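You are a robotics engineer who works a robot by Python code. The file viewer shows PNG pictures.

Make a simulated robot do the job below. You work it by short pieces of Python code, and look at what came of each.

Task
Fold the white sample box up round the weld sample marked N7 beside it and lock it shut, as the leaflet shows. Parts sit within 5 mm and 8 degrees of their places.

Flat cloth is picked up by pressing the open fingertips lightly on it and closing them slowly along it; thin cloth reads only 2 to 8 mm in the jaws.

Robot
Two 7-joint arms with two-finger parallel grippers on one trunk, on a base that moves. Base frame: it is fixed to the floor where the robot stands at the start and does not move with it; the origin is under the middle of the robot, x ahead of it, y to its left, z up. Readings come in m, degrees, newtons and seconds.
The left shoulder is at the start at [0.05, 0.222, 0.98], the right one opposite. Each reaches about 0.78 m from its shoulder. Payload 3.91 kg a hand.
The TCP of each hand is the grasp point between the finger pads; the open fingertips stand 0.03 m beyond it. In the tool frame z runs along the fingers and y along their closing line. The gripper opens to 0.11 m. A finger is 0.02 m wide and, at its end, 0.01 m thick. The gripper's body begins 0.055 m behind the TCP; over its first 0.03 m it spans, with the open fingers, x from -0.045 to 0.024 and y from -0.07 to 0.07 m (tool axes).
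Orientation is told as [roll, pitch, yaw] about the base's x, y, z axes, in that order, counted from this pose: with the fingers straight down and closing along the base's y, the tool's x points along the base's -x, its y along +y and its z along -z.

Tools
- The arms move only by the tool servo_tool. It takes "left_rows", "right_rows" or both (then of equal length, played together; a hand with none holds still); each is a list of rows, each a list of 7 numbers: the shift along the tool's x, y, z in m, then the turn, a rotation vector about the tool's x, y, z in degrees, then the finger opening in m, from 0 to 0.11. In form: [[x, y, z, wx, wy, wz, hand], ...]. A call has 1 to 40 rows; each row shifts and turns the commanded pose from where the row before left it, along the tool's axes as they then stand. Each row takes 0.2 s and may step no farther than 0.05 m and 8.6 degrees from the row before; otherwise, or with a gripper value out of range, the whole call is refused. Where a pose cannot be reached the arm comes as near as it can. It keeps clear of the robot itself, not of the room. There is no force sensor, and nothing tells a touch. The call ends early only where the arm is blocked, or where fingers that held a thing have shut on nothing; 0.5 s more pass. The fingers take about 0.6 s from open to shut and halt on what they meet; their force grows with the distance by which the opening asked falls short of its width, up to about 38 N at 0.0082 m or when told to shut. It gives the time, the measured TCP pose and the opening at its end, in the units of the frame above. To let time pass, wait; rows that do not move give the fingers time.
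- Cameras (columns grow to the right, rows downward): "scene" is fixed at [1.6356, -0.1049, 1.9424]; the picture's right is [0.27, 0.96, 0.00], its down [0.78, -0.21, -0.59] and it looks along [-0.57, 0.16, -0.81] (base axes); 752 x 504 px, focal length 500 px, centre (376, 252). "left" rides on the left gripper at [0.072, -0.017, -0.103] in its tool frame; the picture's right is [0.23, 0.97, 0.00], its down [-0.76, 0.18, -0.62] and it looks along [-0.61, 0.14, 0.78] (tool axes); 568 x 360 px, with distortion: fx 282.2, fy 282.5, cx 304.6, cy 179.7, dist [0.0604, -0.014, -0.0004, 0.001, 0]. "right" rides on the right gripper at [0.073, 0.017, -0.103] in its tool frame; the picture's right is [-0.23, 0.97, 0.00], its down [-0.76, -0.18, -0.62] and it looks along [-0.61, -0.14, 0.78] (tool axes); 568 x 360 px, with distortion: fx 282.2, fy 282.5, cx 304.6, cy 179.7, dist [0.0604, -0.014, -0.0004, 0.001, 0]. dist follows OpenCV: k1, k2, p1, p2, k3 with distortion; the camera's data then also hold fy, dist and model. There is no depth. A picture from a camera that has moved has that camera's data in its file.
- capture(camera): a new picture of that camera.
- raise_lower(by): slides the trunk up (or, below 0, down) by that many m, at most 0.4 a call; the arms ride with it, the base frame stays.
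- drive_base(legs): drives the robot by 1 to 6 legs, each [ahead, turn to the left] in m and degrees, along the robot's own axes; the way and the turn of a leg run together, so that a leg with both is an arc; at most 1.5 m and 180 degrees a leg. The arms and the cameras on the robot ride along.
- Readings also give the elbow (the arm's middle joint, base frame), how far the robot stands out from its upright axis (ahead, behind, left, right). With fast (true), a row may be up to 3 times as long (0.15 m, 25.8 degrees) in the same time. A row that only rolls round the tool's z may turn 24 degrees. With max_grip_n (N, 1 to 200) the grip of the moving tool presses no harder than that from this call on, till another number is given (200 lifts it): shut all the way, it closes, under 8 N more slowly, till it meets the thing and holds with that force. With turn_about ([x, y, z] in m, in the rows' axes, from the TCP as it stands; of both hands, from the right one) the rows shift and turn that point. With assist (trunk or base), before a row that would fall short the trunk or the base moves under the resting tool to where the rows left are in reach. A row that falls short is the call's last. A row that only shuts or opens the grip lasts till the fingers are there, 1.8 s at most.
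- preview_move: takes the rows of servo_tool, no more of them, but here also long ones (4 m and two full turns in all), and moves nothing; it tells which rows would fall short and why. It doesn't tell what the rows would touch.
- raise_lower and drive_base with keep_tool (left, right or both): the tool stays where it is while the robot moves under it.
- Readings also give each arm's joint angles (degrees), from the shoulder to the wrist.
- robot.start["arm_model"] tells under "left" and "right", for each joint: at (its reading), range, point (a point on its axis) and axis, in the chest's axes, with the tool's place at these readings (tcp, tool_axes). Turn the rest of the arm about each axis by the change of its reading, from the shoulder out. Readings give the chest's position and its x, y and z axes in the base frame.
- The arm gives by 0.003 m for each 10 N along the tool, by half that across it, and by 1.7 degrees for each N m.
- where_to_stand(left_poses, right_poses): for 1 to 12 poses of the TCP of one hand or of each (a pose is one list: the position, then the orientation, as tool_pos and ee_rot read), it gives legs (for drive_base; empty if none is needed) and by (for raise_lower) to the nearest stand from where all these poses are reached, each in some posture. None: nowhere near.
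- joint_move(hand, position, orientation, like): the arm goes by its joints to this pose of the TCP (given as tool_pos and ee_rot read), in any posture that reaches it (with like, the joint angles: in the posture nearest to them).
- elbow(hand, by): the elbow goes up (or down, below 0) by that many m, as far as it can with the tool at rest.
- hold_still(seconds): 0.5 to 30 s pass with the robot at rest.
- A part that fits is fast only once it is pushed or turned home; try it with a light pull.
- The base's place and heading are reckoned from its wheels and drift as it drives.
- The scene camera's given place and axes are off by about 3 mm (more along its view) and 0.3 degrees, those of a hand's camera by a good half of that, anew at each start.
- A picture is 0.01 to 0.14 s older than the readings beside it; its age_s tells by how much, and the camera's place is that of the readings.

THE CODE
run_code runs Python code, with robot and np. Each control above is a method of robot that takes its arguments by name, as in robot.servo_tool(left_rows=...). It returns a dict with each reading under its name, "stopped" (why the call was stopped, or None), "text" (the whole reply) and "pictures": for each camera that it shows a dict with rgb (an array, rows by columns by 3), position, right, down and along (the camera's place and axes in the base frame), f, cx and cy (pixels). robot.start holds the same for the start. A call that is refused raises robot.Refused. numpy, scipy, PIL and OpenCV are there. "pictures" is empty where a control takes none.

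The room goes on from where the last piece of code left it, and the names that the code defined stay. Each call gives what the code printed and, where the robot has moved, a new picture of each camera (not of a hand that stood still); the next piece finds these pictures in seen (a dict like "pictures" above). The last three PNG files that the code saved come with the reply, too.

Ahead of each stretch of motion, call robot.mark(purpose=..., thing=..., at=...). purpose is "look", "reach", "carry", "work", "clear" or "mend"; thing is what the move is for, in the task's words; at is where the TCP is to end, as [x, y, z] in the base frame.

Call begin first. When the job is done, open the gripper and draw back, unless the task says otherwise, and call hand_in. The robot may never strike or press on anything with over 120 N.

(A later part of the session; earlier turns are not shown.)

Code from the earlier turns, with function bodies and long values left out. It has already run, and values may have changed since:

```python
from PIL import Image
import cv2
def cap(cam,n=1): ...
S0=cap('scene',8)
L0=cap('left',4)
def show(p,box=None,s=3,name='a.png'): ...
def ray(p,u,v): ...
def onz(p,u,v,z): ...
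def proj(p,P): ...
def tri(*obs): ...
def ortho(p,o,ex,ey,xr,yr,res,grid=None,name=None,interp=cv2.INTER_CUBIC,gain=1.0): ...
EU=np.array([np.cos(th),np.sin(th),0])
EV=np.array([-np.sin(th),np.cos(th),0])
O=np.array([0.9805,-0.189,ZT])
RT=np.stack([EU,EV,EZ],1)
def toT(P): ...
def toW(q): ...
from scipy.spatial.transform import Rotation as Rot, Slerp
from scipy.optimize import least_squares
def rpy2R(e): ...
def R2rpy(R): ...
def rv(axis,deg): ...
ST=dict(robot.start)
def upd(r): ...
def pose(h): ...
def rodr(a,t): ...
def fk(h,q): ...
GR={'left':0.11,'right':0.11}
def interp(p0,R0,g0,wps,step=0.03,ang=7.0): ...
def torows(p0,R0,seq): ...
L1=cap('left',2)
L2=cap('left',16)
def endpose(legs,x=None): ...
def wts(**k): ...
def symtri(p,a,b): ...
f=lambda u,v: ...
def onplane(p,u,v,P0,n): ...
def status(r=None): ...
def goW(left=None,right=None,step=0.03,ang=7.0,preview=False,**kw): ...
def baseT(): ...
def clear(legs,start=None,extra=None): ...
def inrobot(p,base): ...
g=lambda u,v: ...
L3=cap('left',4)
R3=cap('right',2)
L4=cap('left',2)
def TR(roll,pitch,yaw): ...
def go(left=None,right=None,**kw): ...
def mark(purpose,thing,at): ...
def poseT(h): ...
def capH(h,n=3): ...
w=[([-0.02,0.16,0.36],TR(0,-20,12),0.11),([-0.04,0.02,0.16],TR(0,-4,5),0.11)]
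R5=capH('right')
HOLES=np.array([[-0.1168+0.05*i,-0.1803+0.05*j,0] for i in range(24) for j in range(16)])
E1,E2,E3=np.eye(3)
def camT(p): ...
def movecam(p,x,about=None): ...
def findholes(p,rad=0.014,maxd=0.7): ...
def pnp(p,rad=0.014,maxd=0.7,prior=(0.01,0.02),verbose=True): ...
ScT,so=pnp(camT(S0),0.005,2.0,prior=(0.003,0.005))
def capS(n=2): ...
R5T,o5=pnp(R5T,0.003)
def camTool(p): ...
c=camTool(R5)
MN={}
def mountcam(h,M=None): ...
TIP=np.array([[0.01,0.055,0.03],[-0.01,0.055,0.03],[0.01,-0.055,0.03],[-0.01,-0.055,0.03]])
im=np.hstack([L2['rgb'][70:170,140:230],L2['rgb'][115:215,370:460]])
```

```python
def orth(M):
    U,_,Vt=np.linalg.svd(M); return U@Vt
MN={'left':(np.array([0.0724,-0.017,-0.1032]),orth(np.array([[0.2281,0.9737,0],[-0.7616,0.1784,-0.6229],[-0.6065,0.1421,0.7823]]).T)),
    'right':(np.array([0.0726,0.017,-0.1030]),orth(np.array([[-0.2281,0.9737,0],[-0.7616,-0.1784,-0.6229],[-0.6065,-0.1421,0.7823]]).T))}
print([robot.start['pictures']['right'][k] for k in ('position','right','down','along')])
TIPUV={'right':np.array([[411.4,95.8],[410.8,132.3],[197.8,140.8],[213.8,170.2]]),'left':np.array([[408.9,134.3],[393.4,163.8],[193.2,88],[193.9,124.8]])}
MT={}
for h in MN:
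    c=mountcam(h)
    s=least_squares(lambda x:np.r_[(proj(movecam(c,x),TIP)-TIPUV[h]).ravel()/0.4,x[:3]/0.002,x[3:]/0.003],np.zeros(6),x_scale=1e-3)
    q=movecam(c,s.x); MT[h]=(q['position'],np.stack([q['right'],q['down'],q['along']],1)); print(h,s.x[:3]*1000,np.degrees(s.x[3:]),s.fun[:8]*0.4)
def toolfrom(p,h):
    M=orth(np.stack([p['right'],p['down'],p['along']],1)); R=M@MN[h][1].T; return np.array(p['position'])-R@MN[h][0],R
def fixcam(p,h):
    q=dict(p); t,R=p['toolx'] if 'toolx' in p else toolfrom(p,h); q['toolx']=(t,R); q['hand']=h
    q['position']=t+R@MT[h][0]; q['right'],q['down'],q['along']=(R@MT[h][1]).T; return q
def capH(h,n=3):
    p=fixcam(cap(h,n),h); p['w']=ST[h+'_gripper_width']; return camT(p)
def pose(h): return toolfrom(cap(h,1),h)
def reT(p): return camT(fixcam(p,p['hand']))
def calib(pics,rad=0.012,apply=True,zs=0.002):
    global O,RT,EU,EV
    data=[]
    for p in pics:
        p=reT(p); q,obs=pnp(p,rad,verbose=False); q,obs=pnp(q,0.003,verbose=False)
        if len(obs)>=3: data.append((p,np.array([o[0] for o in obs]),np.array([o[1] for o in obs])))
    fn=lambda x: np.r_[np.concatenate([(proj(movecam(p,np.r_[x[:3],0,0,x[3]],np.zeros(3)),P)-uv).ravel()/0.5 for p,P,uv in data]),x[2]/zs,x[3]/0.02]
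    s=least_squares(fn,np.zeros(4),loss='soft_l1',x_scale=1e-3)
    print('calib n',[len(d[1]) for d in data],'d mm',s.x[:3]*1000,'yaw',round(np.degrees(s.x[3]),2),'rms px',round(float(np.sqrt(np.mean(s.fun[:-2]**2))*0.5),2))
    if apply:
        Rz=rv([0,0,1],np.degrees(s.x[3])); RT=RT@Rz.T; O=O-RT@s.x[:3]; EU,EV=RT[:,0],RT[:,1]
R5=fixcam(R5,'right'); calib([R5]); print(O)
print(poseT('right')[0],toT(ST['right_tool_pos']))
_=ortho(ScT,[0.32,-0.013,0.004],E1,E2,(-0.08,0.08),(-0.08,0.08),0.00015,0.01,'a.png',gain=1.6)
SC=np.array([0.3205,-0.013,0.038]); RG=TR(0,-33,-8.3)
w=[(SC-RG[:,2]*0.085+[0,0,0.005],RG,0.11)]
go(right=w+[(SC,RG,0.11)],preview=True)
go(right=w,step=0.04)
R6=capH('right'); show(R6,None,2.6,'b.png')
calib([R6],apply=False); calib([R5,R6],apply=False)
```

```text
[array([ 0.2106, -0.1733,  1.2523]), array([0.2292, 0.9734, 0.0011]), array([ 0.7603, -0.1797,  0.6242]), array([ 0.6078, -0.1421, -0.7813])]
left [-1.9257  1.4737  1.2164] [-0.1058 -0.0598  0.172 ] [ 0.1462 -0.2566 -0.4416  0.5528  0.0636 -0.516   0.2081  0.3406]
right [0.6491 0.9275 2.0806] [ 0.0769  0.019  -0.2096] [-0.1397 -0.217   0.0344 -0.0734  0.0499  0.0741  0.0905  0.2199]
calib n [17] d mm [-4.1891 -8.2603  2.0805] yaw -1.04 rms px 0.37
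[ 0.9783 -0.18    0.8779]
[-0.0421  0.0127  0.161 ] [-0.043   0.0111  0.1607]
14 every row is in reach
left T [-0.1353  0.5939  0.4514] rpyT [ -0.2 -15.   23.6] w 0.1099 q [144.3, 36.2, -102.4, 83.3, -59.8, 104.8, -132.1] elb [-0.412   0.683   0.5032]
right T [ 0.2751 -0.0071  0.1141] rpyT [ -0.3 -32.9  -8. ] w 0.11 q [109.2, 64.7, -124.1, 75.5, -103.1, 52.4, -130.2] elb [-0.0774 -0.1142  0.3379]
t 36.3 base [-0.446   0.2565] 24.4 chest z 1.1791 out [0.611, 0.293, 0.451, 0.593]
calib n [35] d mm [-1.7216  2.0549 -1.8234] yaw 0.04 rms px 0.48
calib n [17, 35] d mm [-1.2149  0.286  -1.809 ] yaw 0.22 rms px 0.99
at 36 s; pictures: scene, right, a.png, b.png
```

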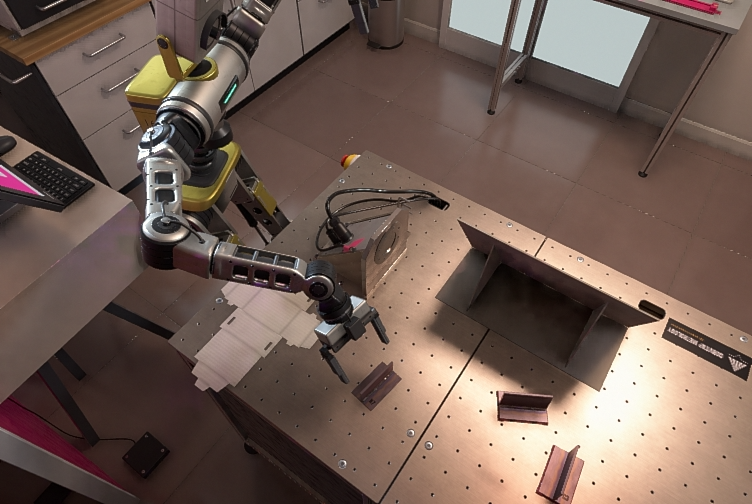

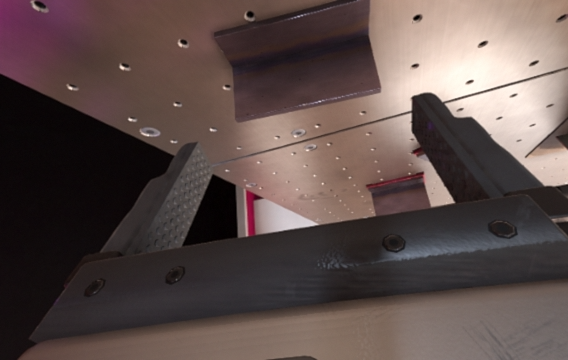

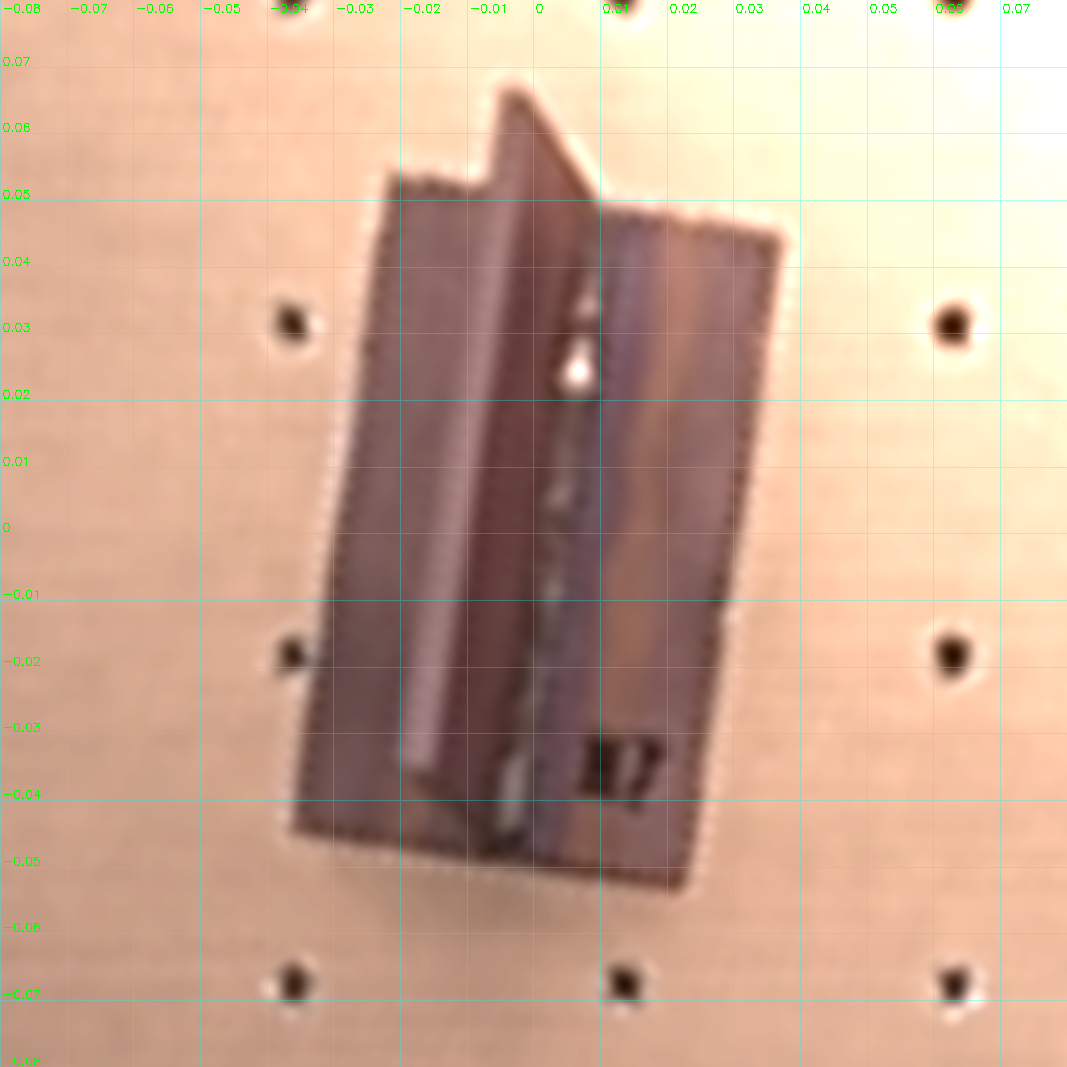

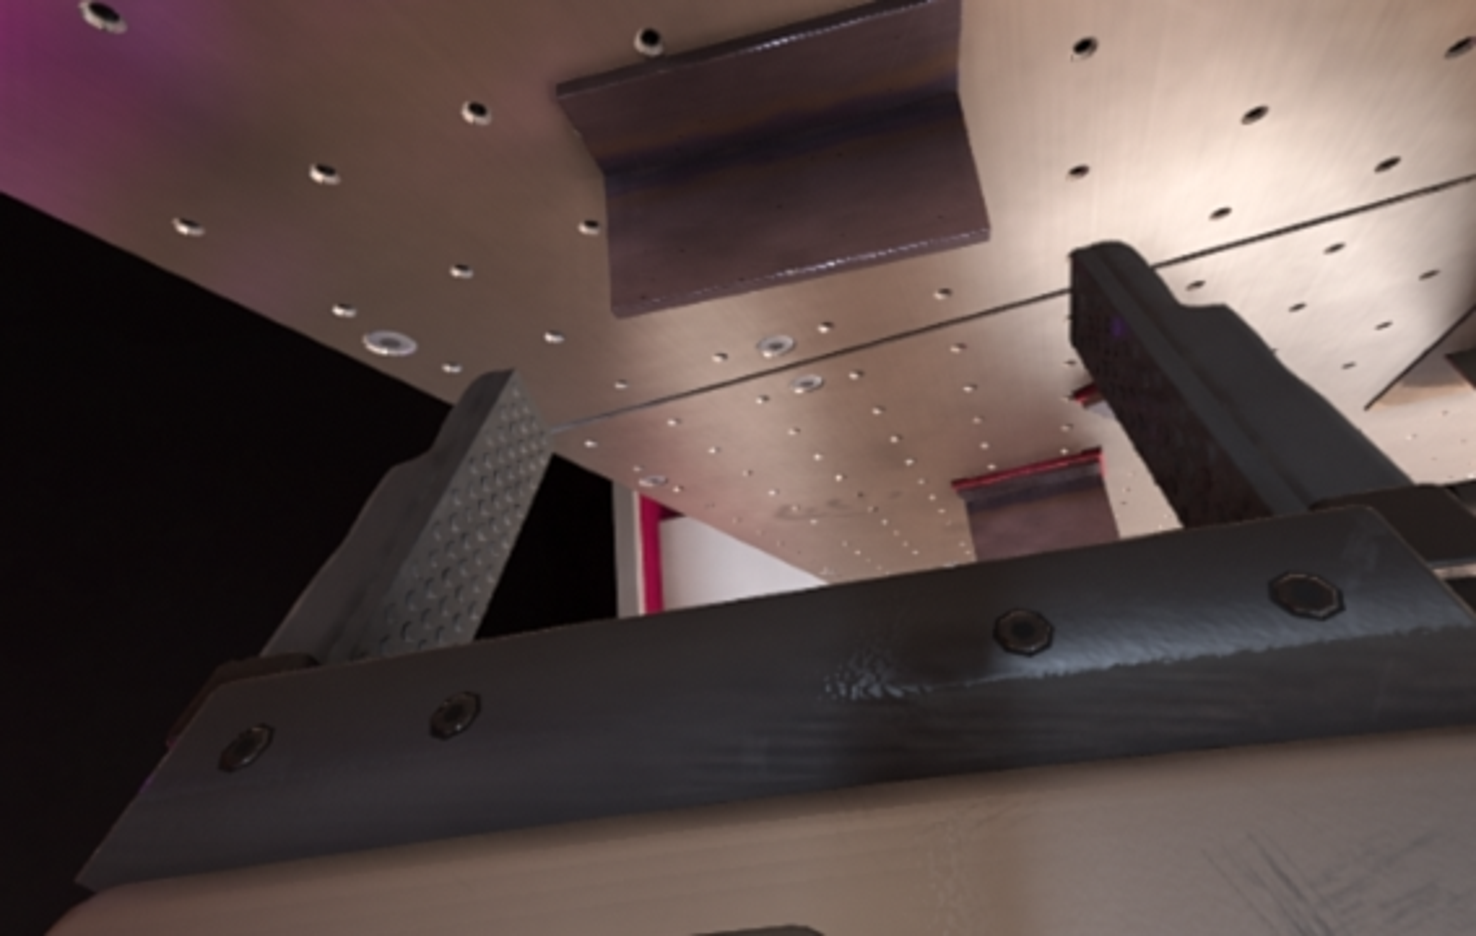

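```python
print('cmd',w[0][0],'cam',poseT('right')[0],R2rpy(poseT('right')[1]))
R6T,_=pnp(R6,0.005); R6T,_=pnp(R6T,0.003)
def drawlines(p,polys,box=None,s=2.6,name='a.png',col=(0,255,0),gain=1.0):
    im=Image.fromarray(np.clip(p['rgb']*gain,0,255).astype(np.uint8)); x0,y0=(0,0)
    if box: im=im.crop(box); x0,y0=box[:2]
    im=np.array(im.resize((int(im.width*s),int(im.height*s)),Image.BICUBIC))
    for P in polys:
        P=np.asarray(P,float); Q=np.concatenate([np.linspace(P[i],P[i+1],6) for i in range(len(P)-1)])
        uv=(proj(p,Q)+0.5-[x0,y0])*s-0.5
        if (np.abs(uv)>2e4).any(): continue
        cv2.polylines(im,[np.round(uv*16).astype(np.int32)],False,col,1,cv2.LINE_AA,4)
    if name: Image.fromarray(im).save(name)
    return im
def boxl(lo,hi):
    x0,y0,z0=lo; x1,y1,z1=hi
    r=lambda z:[[x0,y0,z],[x1,y0,z],[x1,y1,z],[x0,y1,z],[x0,y0,z]]
    return [np.array(r(z0)),np.array(r(z1))]+[np.array([[x,y,z0],[x,y,z1]]) for x in (x0,x1) for y in (y0,y1)]
def samplel(c,yaw,H=0.049):
    R=rv([0,0,1],yaw); return [P@R.T+c for P in boxl([-.05,-.03,0],[.05,.03,.004])+boxl([-.05,-.002,.004],[.05,.002,H])]
k=lambda u,v:(u/2.6-.5,v/2.6-.5)
so_=lambda a,b:tuple(proj(ScT,np.array([[0.32-0.08+a*0.00015,-0.013+0.08-b*0.00015,0.004]]))[0])
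print(tri((R6T,*k(615,311)),(ScT,*so_(417,768))),tri((R6T,*k(989,233)),(ScT,*so_(514,88))),tri((R6T,*k(556,97)),(ScT,*so_(290,828))))
for cam_ in (R6T,R6):
    a,b=onz(cam_,*k(615,311),0.049),onz(cam_,*k(989,233),0.049); print(a,b,(a+b)/2,np.linalg.norm(a-b),np.degrees(np.arctan2(*(b-a)[1::-1])))
_=drawlines(R6T,samplel([0.3205,-0.0125,0],81.5),(170,0,430,150),5.5,'a.png')
```

```text
cmd [ 0.2747 -0.0063  0.1143] cam [ 0.2751 -0.0071  0.1141] [ -0.3305 -32.8675  -7.9951]
holes 24 med err 0.55 bad 1 dpos mm [-1.2278  0.1088 -0.6895] drot [0.3955 0.1773 0.1459]
holes 38 med err 0.44 bad 4 dpos mm [-0.1842  0.0987 -0.5415] drot [-0.089  -0.0541  0.0572]
(array([ 0.3128, -0.0611,  0.0473]), [0.00023131807979204867, 0.00023131807979215126]) (array([0.3271, 0.0364, 0.0482]), [0.0001799404826628252, 0.00017994048266285065]) (array([ 0.2835, -0.0572,  0.0042]), [8.978402824156379e-06, 8.978402824165947e-06])
[ 0.3104 -0.0599  0.049 ] [0.3257 0.0362 0.049 ] [ 0.3181 -0.0119  0.049 ] 0.09730354581693508 80.9193342533279
[ 0.3145 -0.0629  0.049 ] [0.3298 0.0349 0.049 ] [ 0.3221 -0.014   0.049 ] 0.09897576730131949 81.13741345817895
at 36 s; pictures: a.png
```

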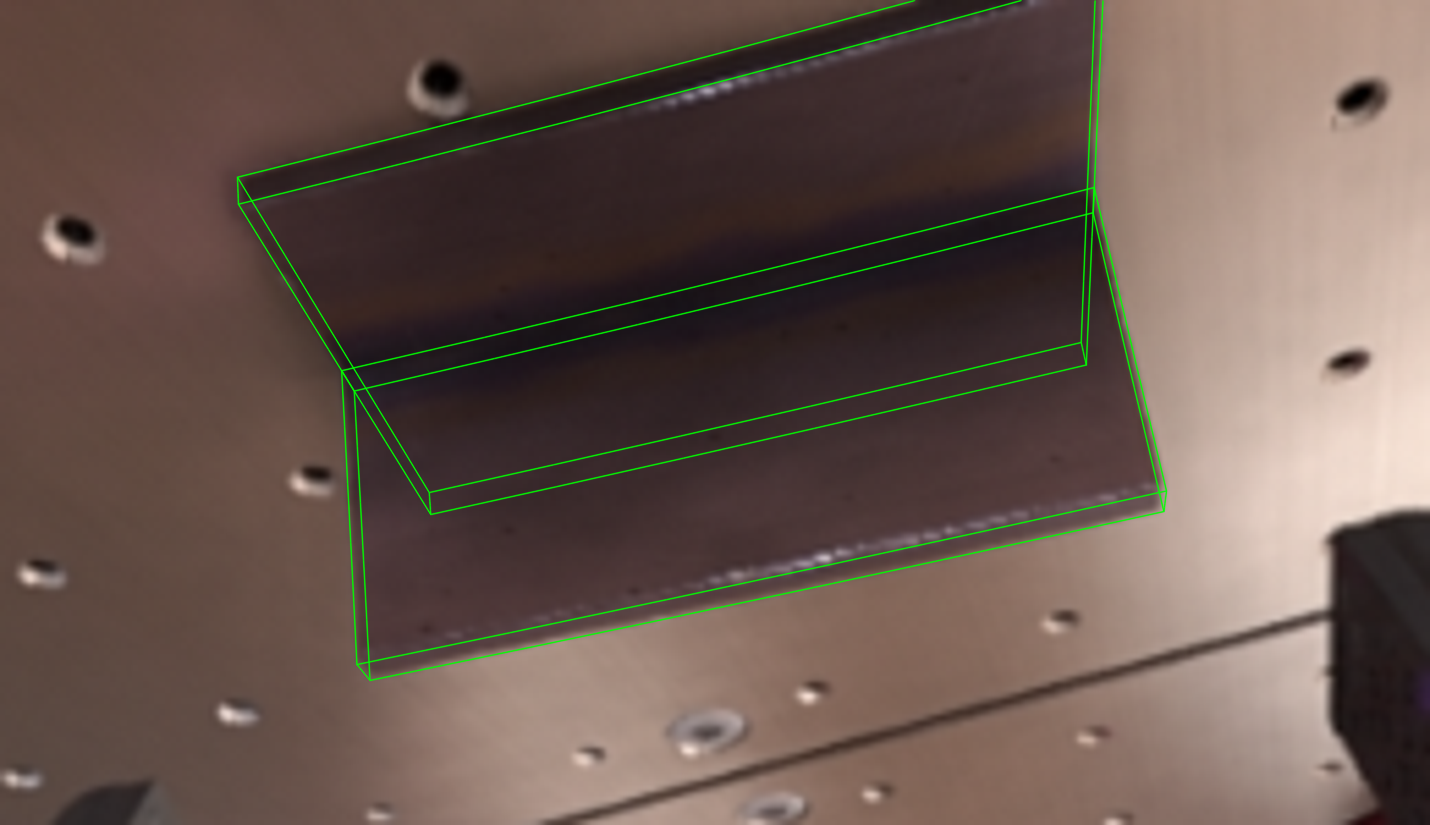

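```python
O=O+RT@np.array([0.0005,0,0.001])
def T4(p,R):
    T=np.eye(4); T[:3,:3]=R; T[:3,3]=p; return T
TRK={}
def trk_reset(h,init=None):
    TRK[h]={'D':np.eye(4),'obs':[(np.eye(4),T4(*pose(h)),1.0)]}; TRK[h]['T0']=TRK[h]['obs'][0][1]
    if init is not None: TRK[h]['obs'].append((np.eye(4),T4(*init),1.0)); trk_solve(h)
def trk_solve(h):
    t=TRK[h]; obs=t['obs'][-25:]; cur=t['T0']@t['D']; Di=np.linalg.inv(t['D'])
    def fn(x):
        C=cur@T4(x[:3],Rot.from_rotvec(x[3:]).as_matrix()); out=[]
        for D,M,w_ in obs:
            P=C@Di@D; out+=[w_*(P[:3,3]-M[:3,3])/0.0007,w_*Rot.from_matrix(P[:3,:3].T@M[:3,:3]).as_rotvec()/0.004]
        return np.concatenate(out)
    x=least_squares(fn,np.zeros(6),loss='soft_l1',x_scale=1e-3).x
    t['T0']=cur@T4(x[:3],Rot.from_rotvec(x[3:]).as_matrix())@Di
def cmdW(h):
    C=TRK[h]['T0']@TRK[h]['D']; return C[:3,3].copy(),orth(C[:3,:3])
def cmdT(h):
    p,R=cmdW(h); return toT(p),RT.T@R
def go(left=None,right=None,step=0.03,ang=7.0,preview=False,free=True,**kw):
    rows={}
    for h,w_ in (('left',left),('right',right)):
        if w_:
            p,R=cmdT(h); rows[h]=torows(p,R,interp(p,R,GR[h],w_,step,ang))
    n=max(len(v) for v in rows.values())
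    for h in rows:
        while len(rows[h])<n: rows[h].append([0,0,0,0,0,0,rows[h][-1][6]])
    args={h+'_rows':v for h,v in rows.items()}
    if preview:
        t=robot.preview_move(**args)['text']; print(n,t); return t=='every row is in reach'
    r=upd(robot.servo_tool(**args,**kw))
    if r['stopped']: print('STOPPED',r['stopped'])
    extra=[l for l in r['text'].split('\n') if not any(l.startswith(s) for s in ('time_s','left_','right_','trunk travel','robot x','stands out','chest ','left joints allow','right joints allow'))]
    if extra: print(extra)
    for h in rows:
        GR[h]=rows[h][-1][6]
        if r['stopped']: trk_reset(h)
        else:
            for row in rows[h]: TRK[h]['D']=TRK[h]['D']@T4(row[:3],Rot.from_rotvec(np.radians(row[3:6])).as_matrix())
            M=T4(*pose(h)); pc,Rc=cmdW(h)
            print(h,'dev mm',np.round(RT.T@(M[:3,3]-pc)*1000,1),'deg',np.round(np.degrees(RT.T@Rot.from_matrix(M[:3,:3]@Rc.T).as_rotvec()),1),end=' ')
            if free: TRK[h]['obs'].append((TRK[h]['D'].copy(),M,1.0)); trk_solve(h)
        p,R=cmdT(h); print(h,'cmd',p,np.round(R2rpy(R),1),'w',ST[h+'_gripper_width'],'q',ST[h+'_joint angles'],'elb',np.round(toT(ST[h+'_elbow']),2))
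    print('t',ST['time_s'],'rows',n,'chest',ST['chest position'][2])
    return r
def capH(h,n=3,usecmd=True):
    p=cap(h,n)
    if usecmd: p['toolx']=cmdW(h)
    p=fixcam(p,h); p['w']=ST[h+'_gripper_width']; return camT(p)
trk_reset('left'); trk_reset('right',(toW(w[0][0]),RT@RG))
RG=TR(0,-33,-8.5); SC=np.array([0.320,-0.0125,0]); G=SC+rv([0,0,1],-8.5)@[-0.004,0,0.037]
mark('reach','weld sample N7',G)
go(right=[(G,RG,0.11,4)])
R7=capH('right'); R7T,_=pnp(R7,0.005)
_=drawlines(R7,samplel(SC,81.5,0.048),None,2.6,'a.png')
```

```text
right dev mm [-2.8 -1.7 34.9] deg [-5.4 -2.1 -1.8] right cmd [ 0.3155 -0.0124  0.0378] [ -0.3 -33.1  -8.3] w 0.11 q [97.5, 53.7, -124.3, 57.3, -101.7, 44.7, -131.3] elb [-0.04 -0.07  0.31]
t 37.5 rows 4 chest 1.1791
few holes 1
at 37 s; pictures: scene, right, left, a.png
```

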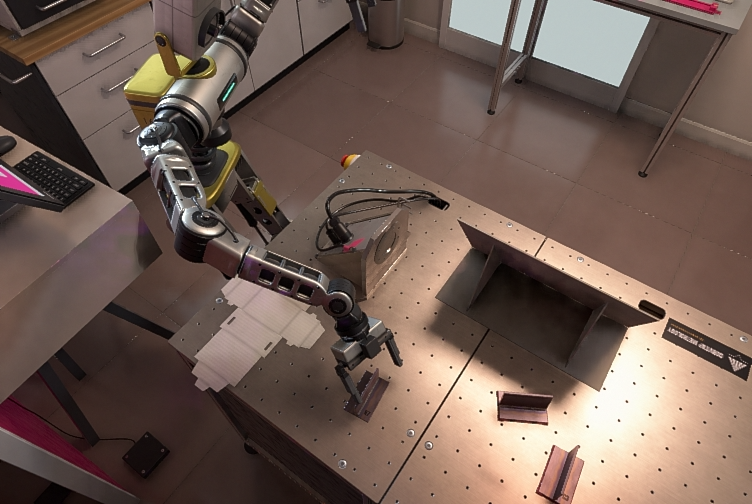

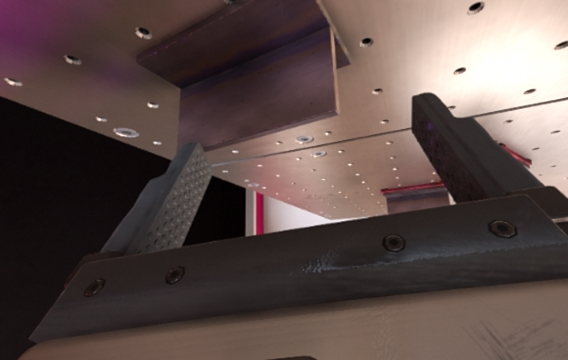

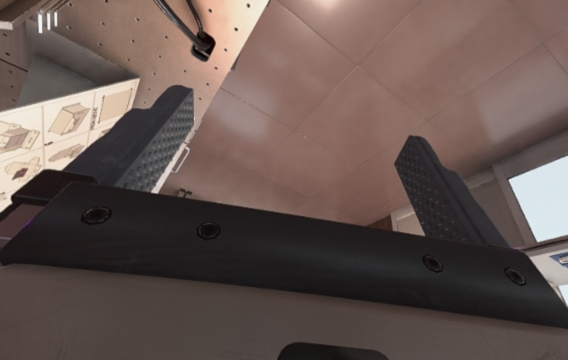

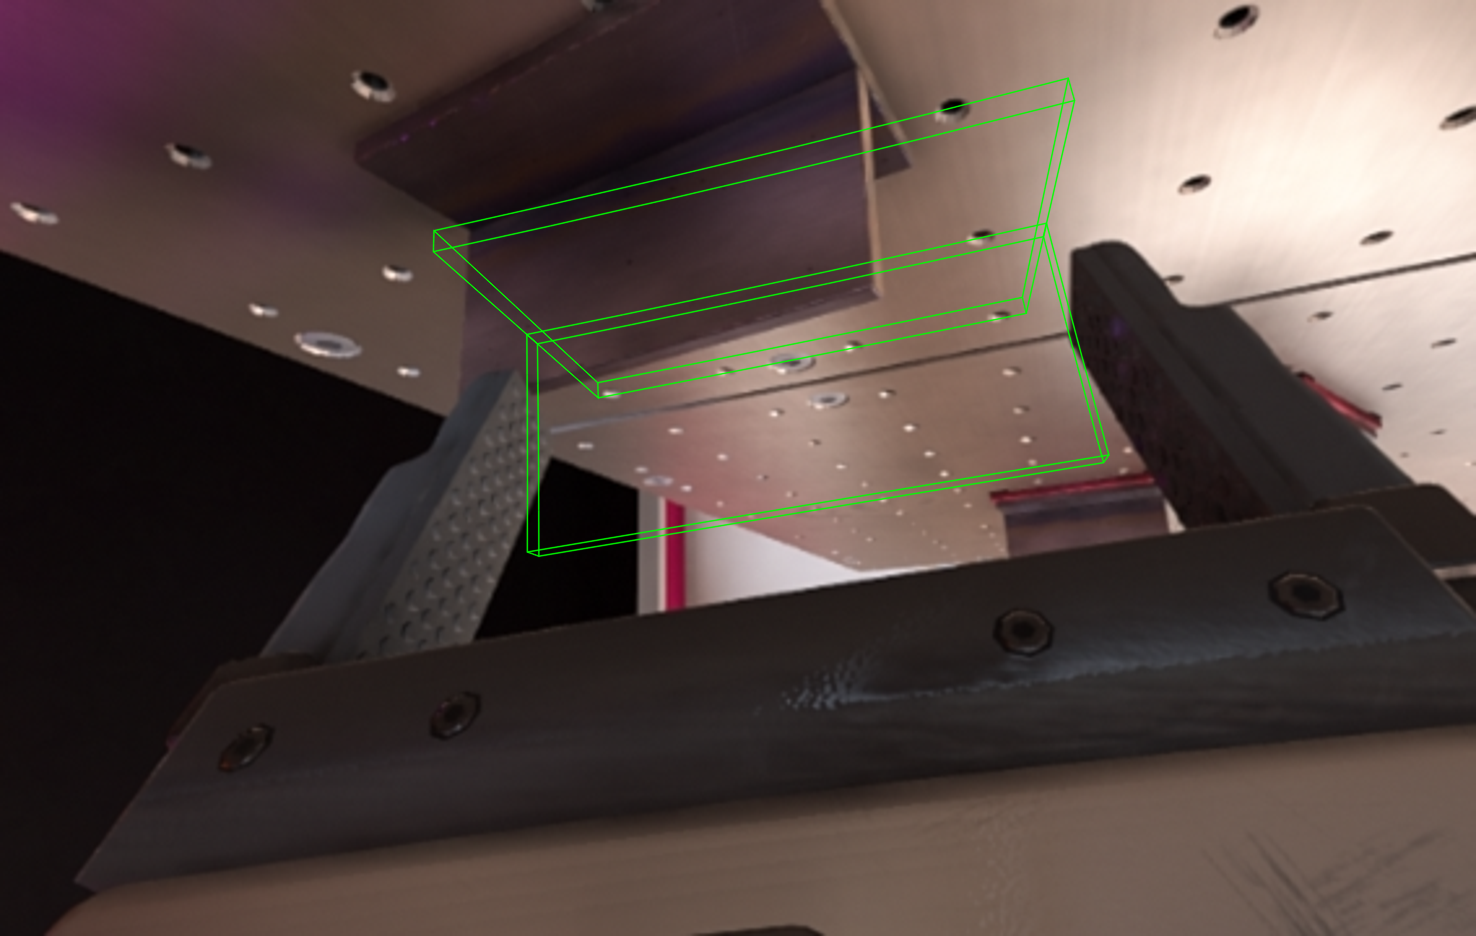

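```python
TRK['right']['obs'].pop(); trk_solve('right')
print(ST['text'])
p,R=cmdT('right')
mark('mend','weld sample N7',p+[-0.012,0,0.055])
go(right=[(p+[-0.003,0,0.036],R,0.11,2),(p+[-0.012,0,0.055],R,0.11,3)],free=False)
print(poseT('right')[0],R2rpy(poseT('right')[1]))
R8=capH('right',usecmd=False); R8T,_=pnp(R8,0.005); S8=capS()
_=ortho(S8,[0.32,-0.013,0.004],E1,E2,(-0.08,0.08),(-0.08,0.08),0.00015,0.01,'a.png',gain=1.6)
show(R8,None,2.6,'b.png')
```

```text
time_s: 37.5
left_tool_pos: [0.4791, 0.1778, 1.3304]
left_ee_rot: [-0.6, -15.2, 64.7]
left_gripper_width: 0.1099
left_joint angles: [144.2, 36.4, -102.4, 83.7, -59.9, 104.6, -131.9]
left_elbow: [0.2167, 0.0667, 1.3802]
right_tool_pos: [1.2261, 0.0152, 0.9507]
right_ee_rot: [-6.3, -35.8, 34.2]
right_gripper_width: 0.11
right_joint angles: [97.5, 53.7, -124.3, 57.3, -101.7, 44.7, -131.3]
right_elbow: [0.9903, -0.2603, 1.1934]
right joints allow a turn about the tool's z of: [310.0, -30.0]
trunk travel left (down, up): [-0.422, 0.06]
robot x, y, heading: [0.4731, -0.2782, 64.2]
stands out: [0.646, 0.293, 0.458, 0.616]
chest position: [0.4699, -0.2823, 1.1791]
chest axes: [[0.4336, 0.9011, 0.0067], [-0.9011, 0.4336, -0.0059], [-0.0082, -0.0035, 1.0]]
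right dev mm [-1.3  1.8  0.1] deg [-0.2  0.1  0.4] right cmd [ 0.304  -0.0119  0.092 ] [ -0.  -33.   -8.5] w 0.11 q [101.9, 59.4, -121.1, 63.9, -98.1, 48.1, -136.1] elb [-0.06 -0.09  0.32]
t 38.9 rows 5 chest 1.18
[ 0.3027 -0.0101  0.0921] [ -0.2063 -32.9467  -8.0322]
holes 33 med err 0.49 bad 0 dpos mm [-0.6512  0.0345  0.8062] drot [0.2541 0.0496 0.0468]
at 39 s; pictures: scene, right, left, a.png, b.png
```

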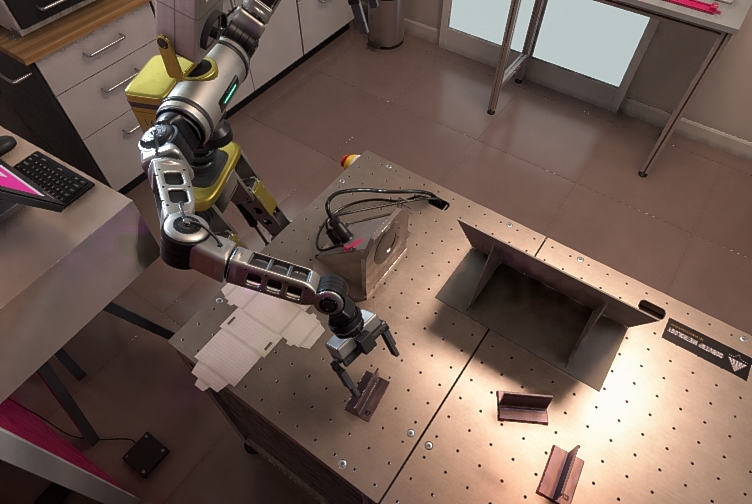

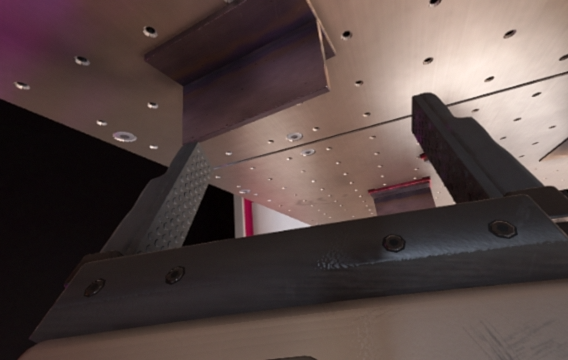

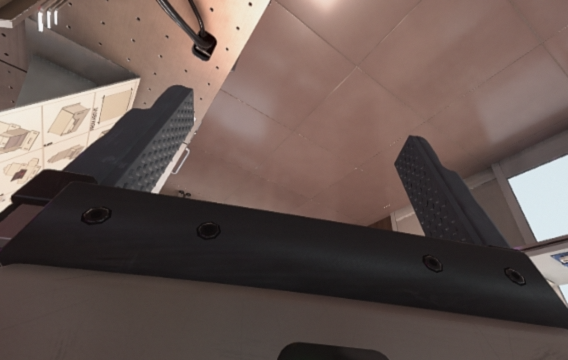

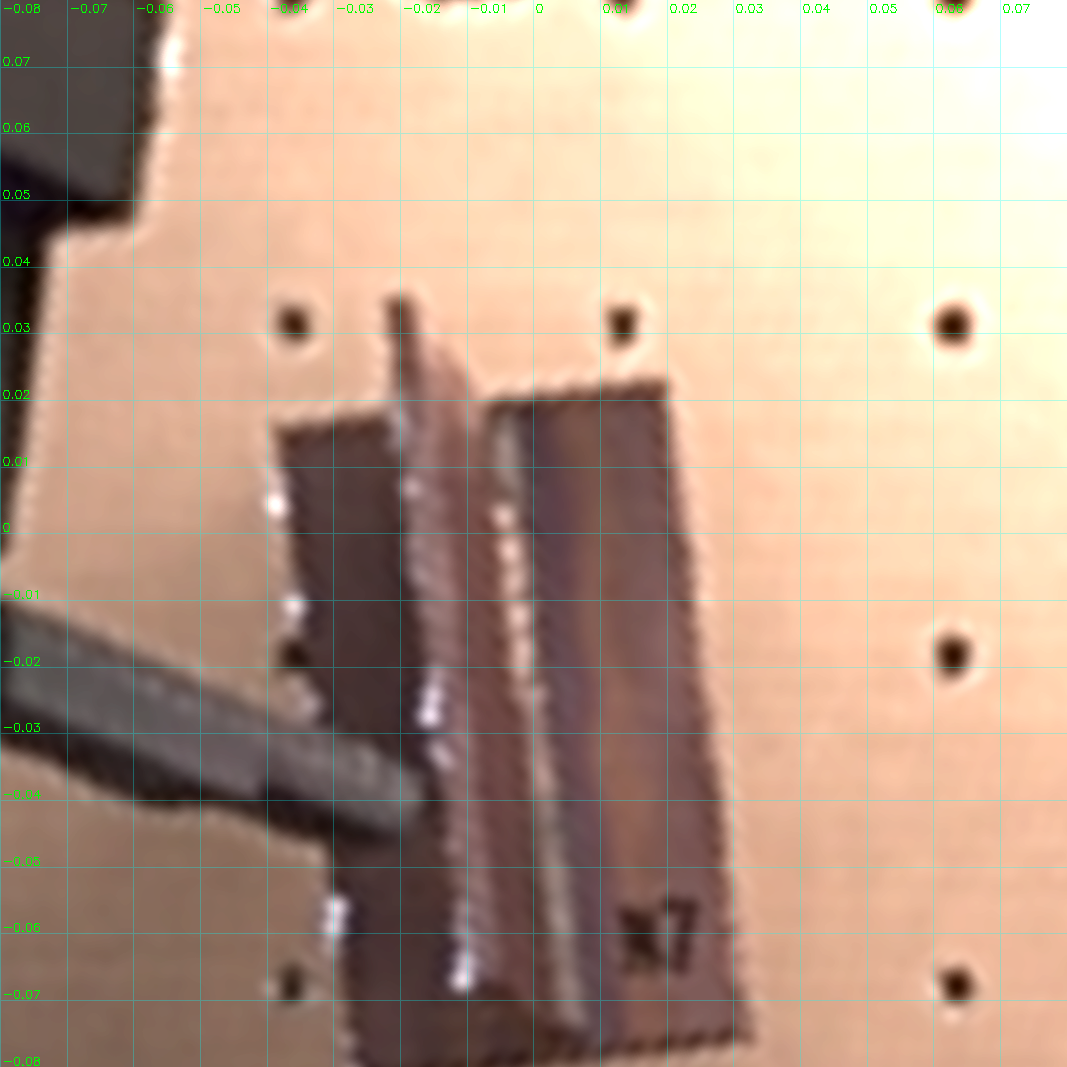

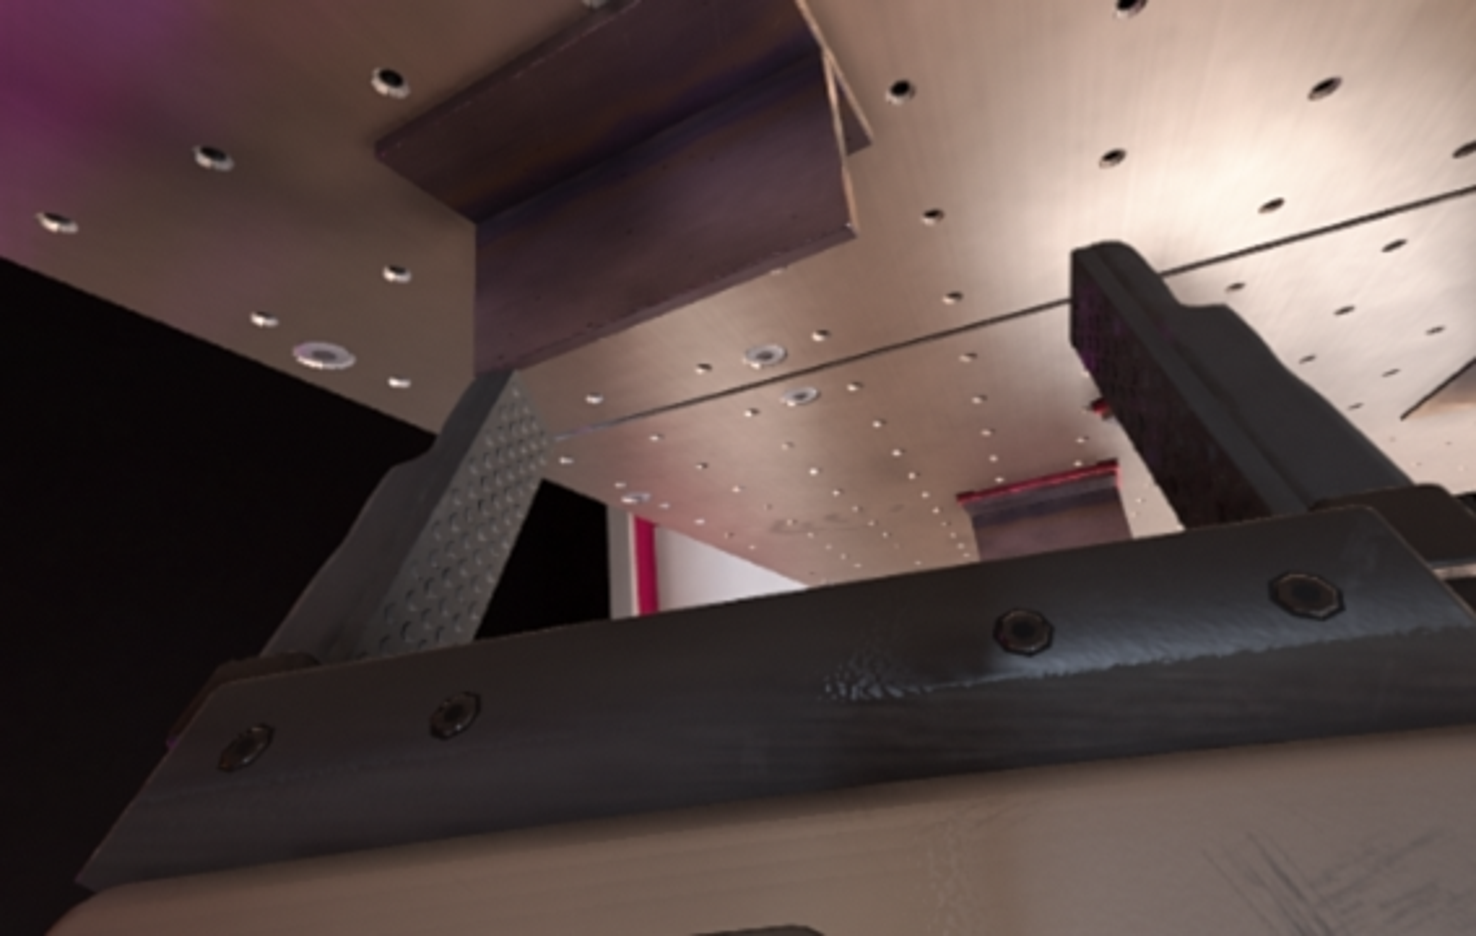

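```python
SC=np.array([0.3167,-0.0428,0]); SY=97.0
_=drawlines(R8T,samplel(SC,SY,0.048),(120,0,380,160),5.5,'a.png')
RG=TR(0,-33,SY-90); G=SC+rv([0,0,1],SY-90)@[-0.004,0,0.037]
pre=SC+rv([0,0,1],SY-90)@[-0.012,0,0.084]
mark('mend','weld sample N7',pre)
if go(right=[(pre,RG,0.11,5),(G,RG,0.11)],preview=True):
    go(right=[(pre+[0,0,0.006],RG,0.11,4),(pre,RG,0.11,2)])
    R9=capH('right'); R9T,_=pnp(R9,0.005)
    def toolT(q):
        h=q['hand']; R=np.stack([q['right'],q['down'],q['along']],1)@MT[h][1].T; return q['position']-R@MT[h][0],R
    t,R=toolT(R9T); print('vision tool',t,R2rpy(R),'sample top in tool',R.T@(SC+[0,0,0.048]-t))
    _=drawlines(R9T,samplel(SC,SY,0.048),(150,0,460,200),4.8,'b.png')
    S9=capS()
    def fingl(t,R,w):
        return [P@R.T+t for P in boxl([-.01,w/2,-0.05],[.01,w/2+.01,.03])+boxl([-.01,-w/2-.01,-0.05],[.01,-w/2,.03])]
    _=drawlines(S9,fingl(t,R,0.11)+samplel(SC,SY,0.048),(300,330,420,440),10,'c.png',gain=1.5)
```

```text
7 every row is in reach
right dev mm [-0.1  0.9 -0.7] deg [-0.3  0.   0.2] right cmd [ 0.3048 -0.0439  0.0837] [ -0.1 -33.    7.1] w 0.11 q [97.3, 64.3, -115.5, 58.9, -84.1, 43.2, -167.9] elb [-0.07 -0.11  0.31]
t 40.5 rows 6 chest 1.1801
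holes 19 med err 0.45 bad 2 dpos mm [-1.6656  0.5796  0.4262] drot [0.2359 0.0525 0.3336]
vision tool [ 0.3031 -0.0425  0.084 ] [  0.2033 -32.9576   7.3017] sample top in tool [ 0.0083 -0.0022  0.0375]
at 41 s; pictures: scene, right, a.png, b.png, c.png
```

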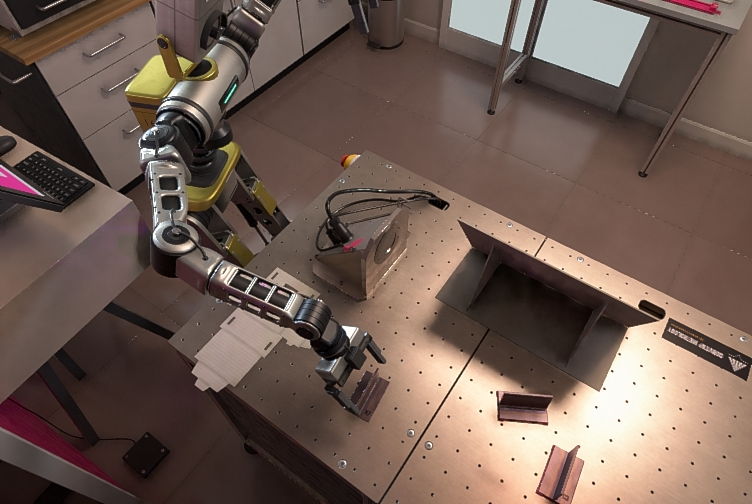

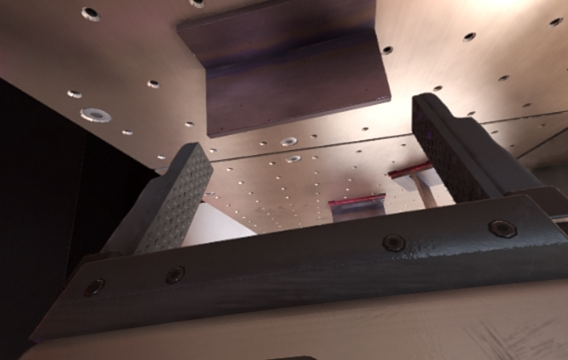

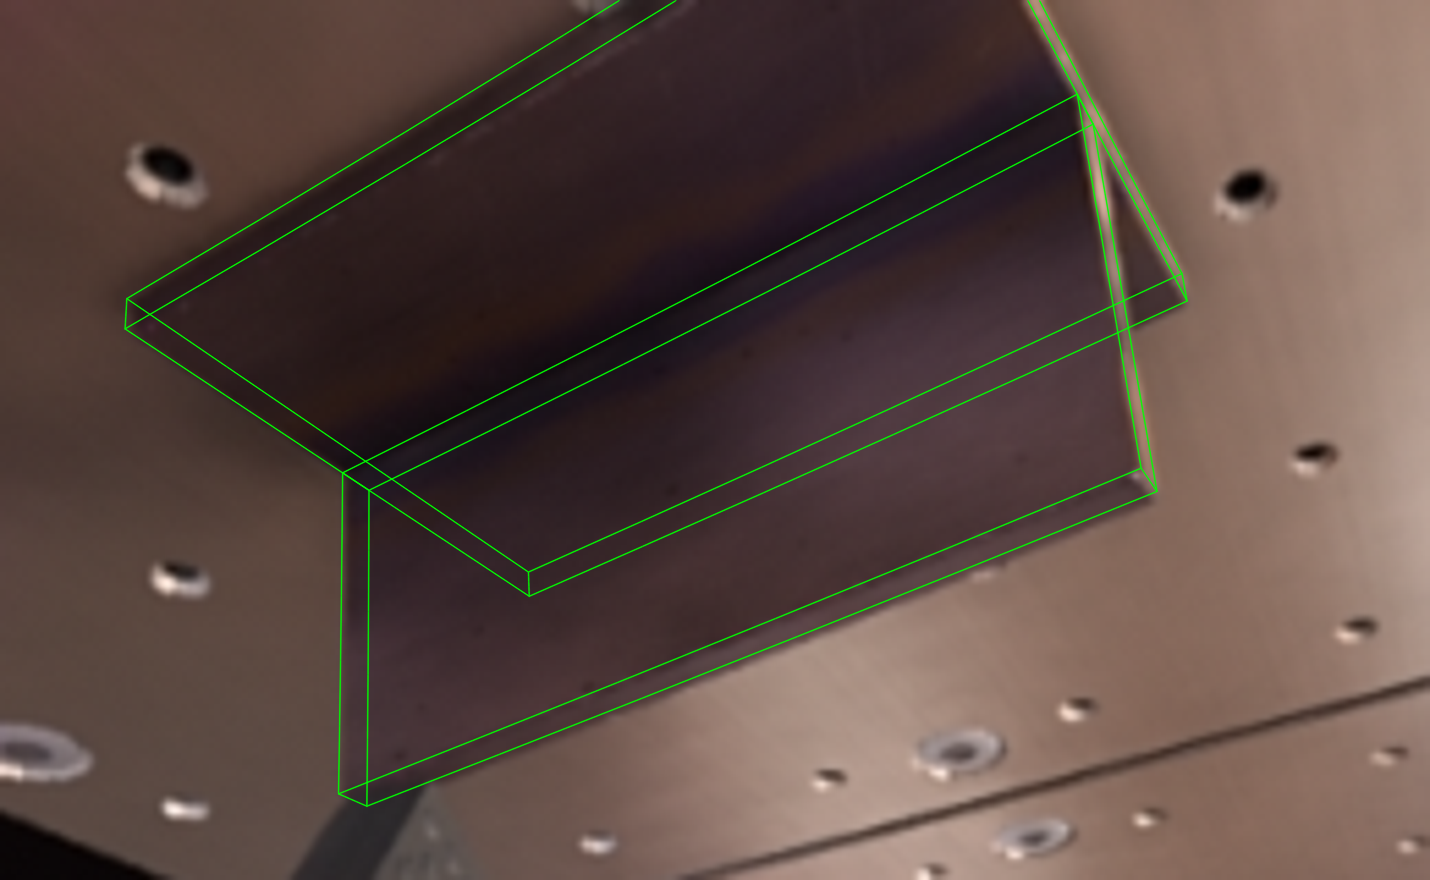

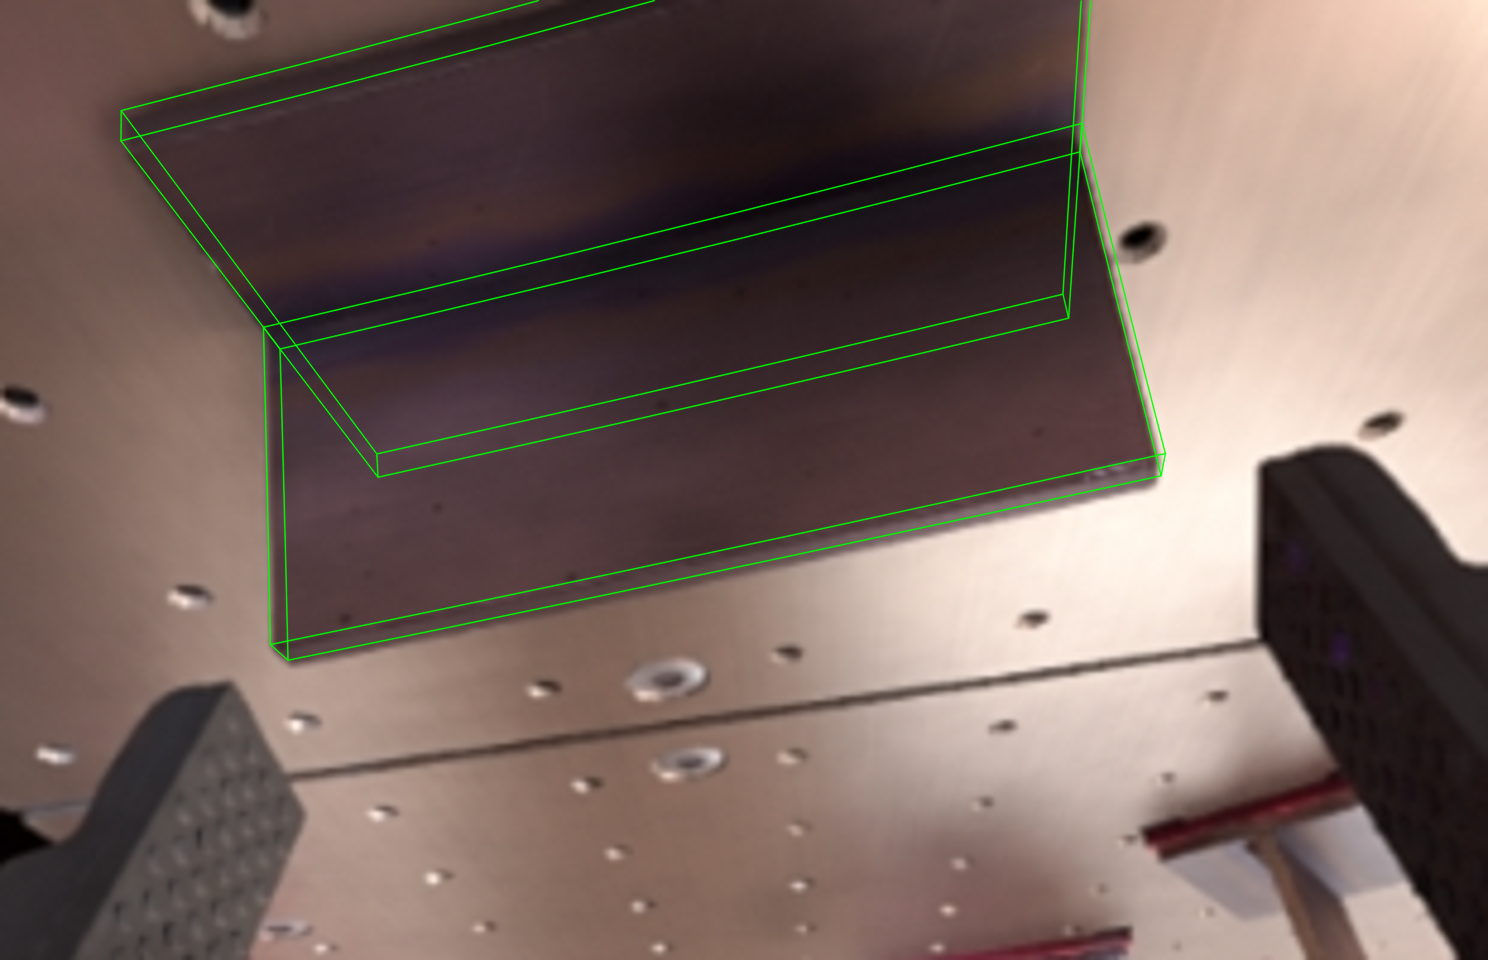

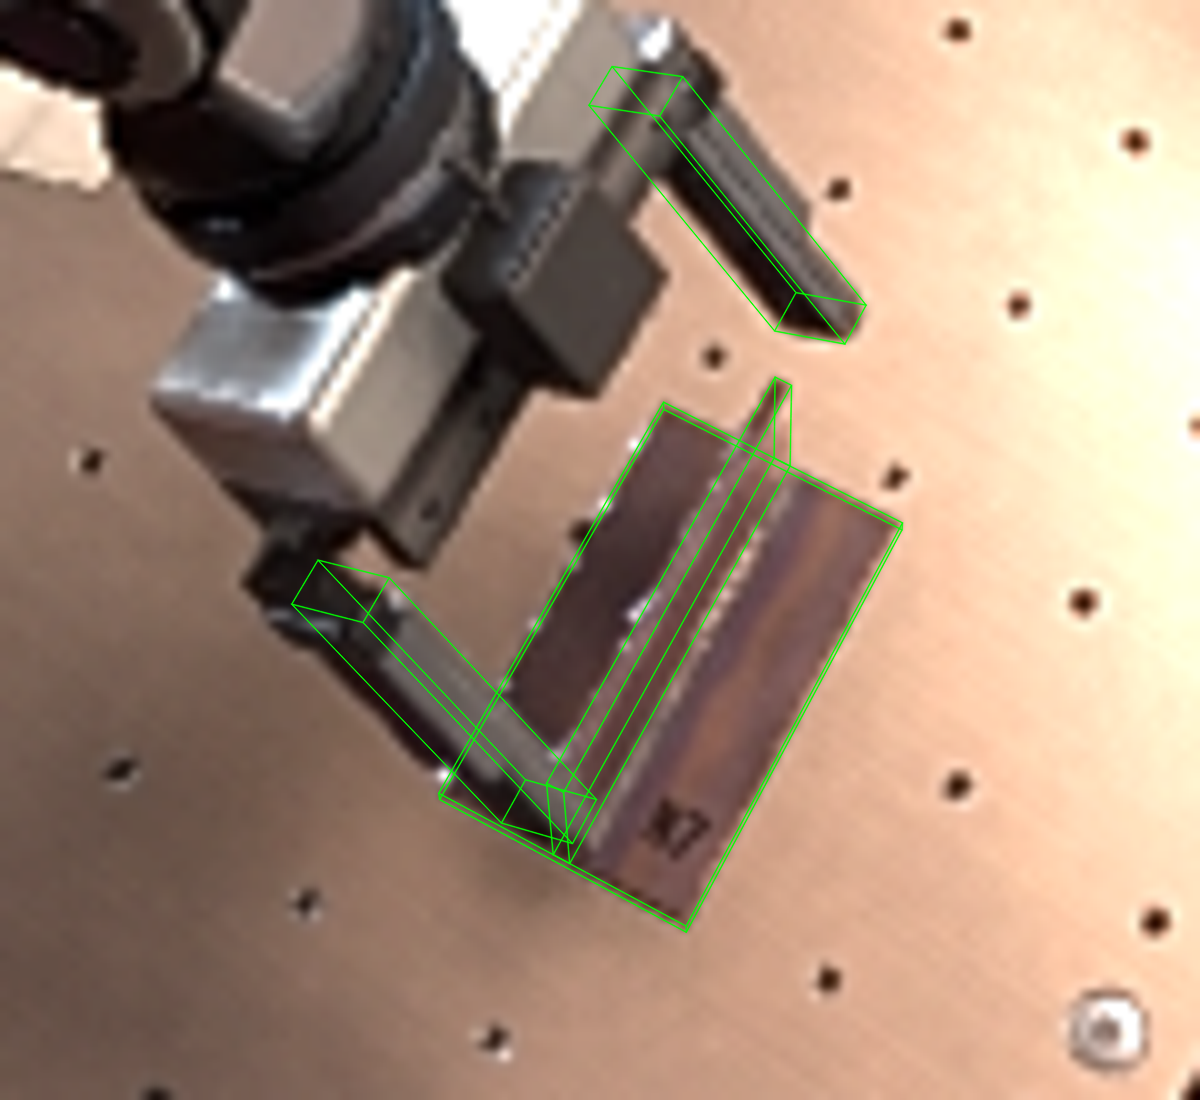

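```python
p,R=cmdT('right'); off=np.array([0.0015,-0.0012,0])
mark('reach','weld sample N7',G+off)
mid=pre+(G-pre)*0.35+off
go(right=[(pre+off-[0,0,0.001],RG,0.11,1),(mid,RG,0.11,5)])
Rx=capH('right'); RxT,_=pnp(Rx,0.005); t,R=toolT(RxT); e=R.T@(SC+[0,0,0.048]-t); print('vision tool',t,R2rpy(R),'sample top in tool',e)
_=drawlines(RxT,samplel(SC,SY,0.048),(150,0,460,200),4.8,'a.png')
if abs(poseT('right')[0][2]-mid[2])<0.002 and abs(e[1])<0.0025:
    go(right=[(G+off,RG,0.11,7)])
    Rx=capH('right'); RxT,_=pnp(Rx,0.005); t,R=toolT(RxT); print('vision tool',t,R2rpy(R))
    _=drawlines(RxT,samplel(SC,SY,0.048),(150,20,460,240),4.8,'b.png')
```

```text
right dev mm [-2.3  0.7 -0.5] deg [-0.3  0.1  0.1] right cmd [ 0.3087 -0.0451  0.0674] [ -0.1 -33.    7.1] w 0.11 q [94.1, 62.9, -114.8, 55.9, -82.1, 41.1, -169.9] elb [-0.07 -0.11  0.3 ]
t 42.0 rows 6 chest 1.1801
holes 22 med err 0.58 bad 4 dpos mm [-1.452   0.5129  0.473 ] drot [0.1264 0.0723 0.1364]
vision tool [ 0.3072 -0.0442  0.0677] [  0.0874 -32.9033   7.1114] sample top in tool [0.0026 0.0002 0.0218]
right dev mm [-1.3  0.4  1.5] deg [-0.2  0.1  0.2] right cmd [ 0.3139 -0.0444  0.0373] [ -0.1 -33.    7.1] w 0.11 q [84.8, 60.2, -106.9, 50.2, -82.2, 39.3, -172.8] elb [-0.06 -0.09  0.28]
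t 43.8 rows 7 chest 1.1805
holes 9 med err 0.32 bad 2 dpos mm [-0.7794  0.1602  0.2314] drot [0.1846 0.0747 0.2315]
vision tool [ 0.3131 -0.0436  0.0373] [  0.1708 -32.916    7.1793]
at 44 s; pictures: scene, right, a.png, b.png
```

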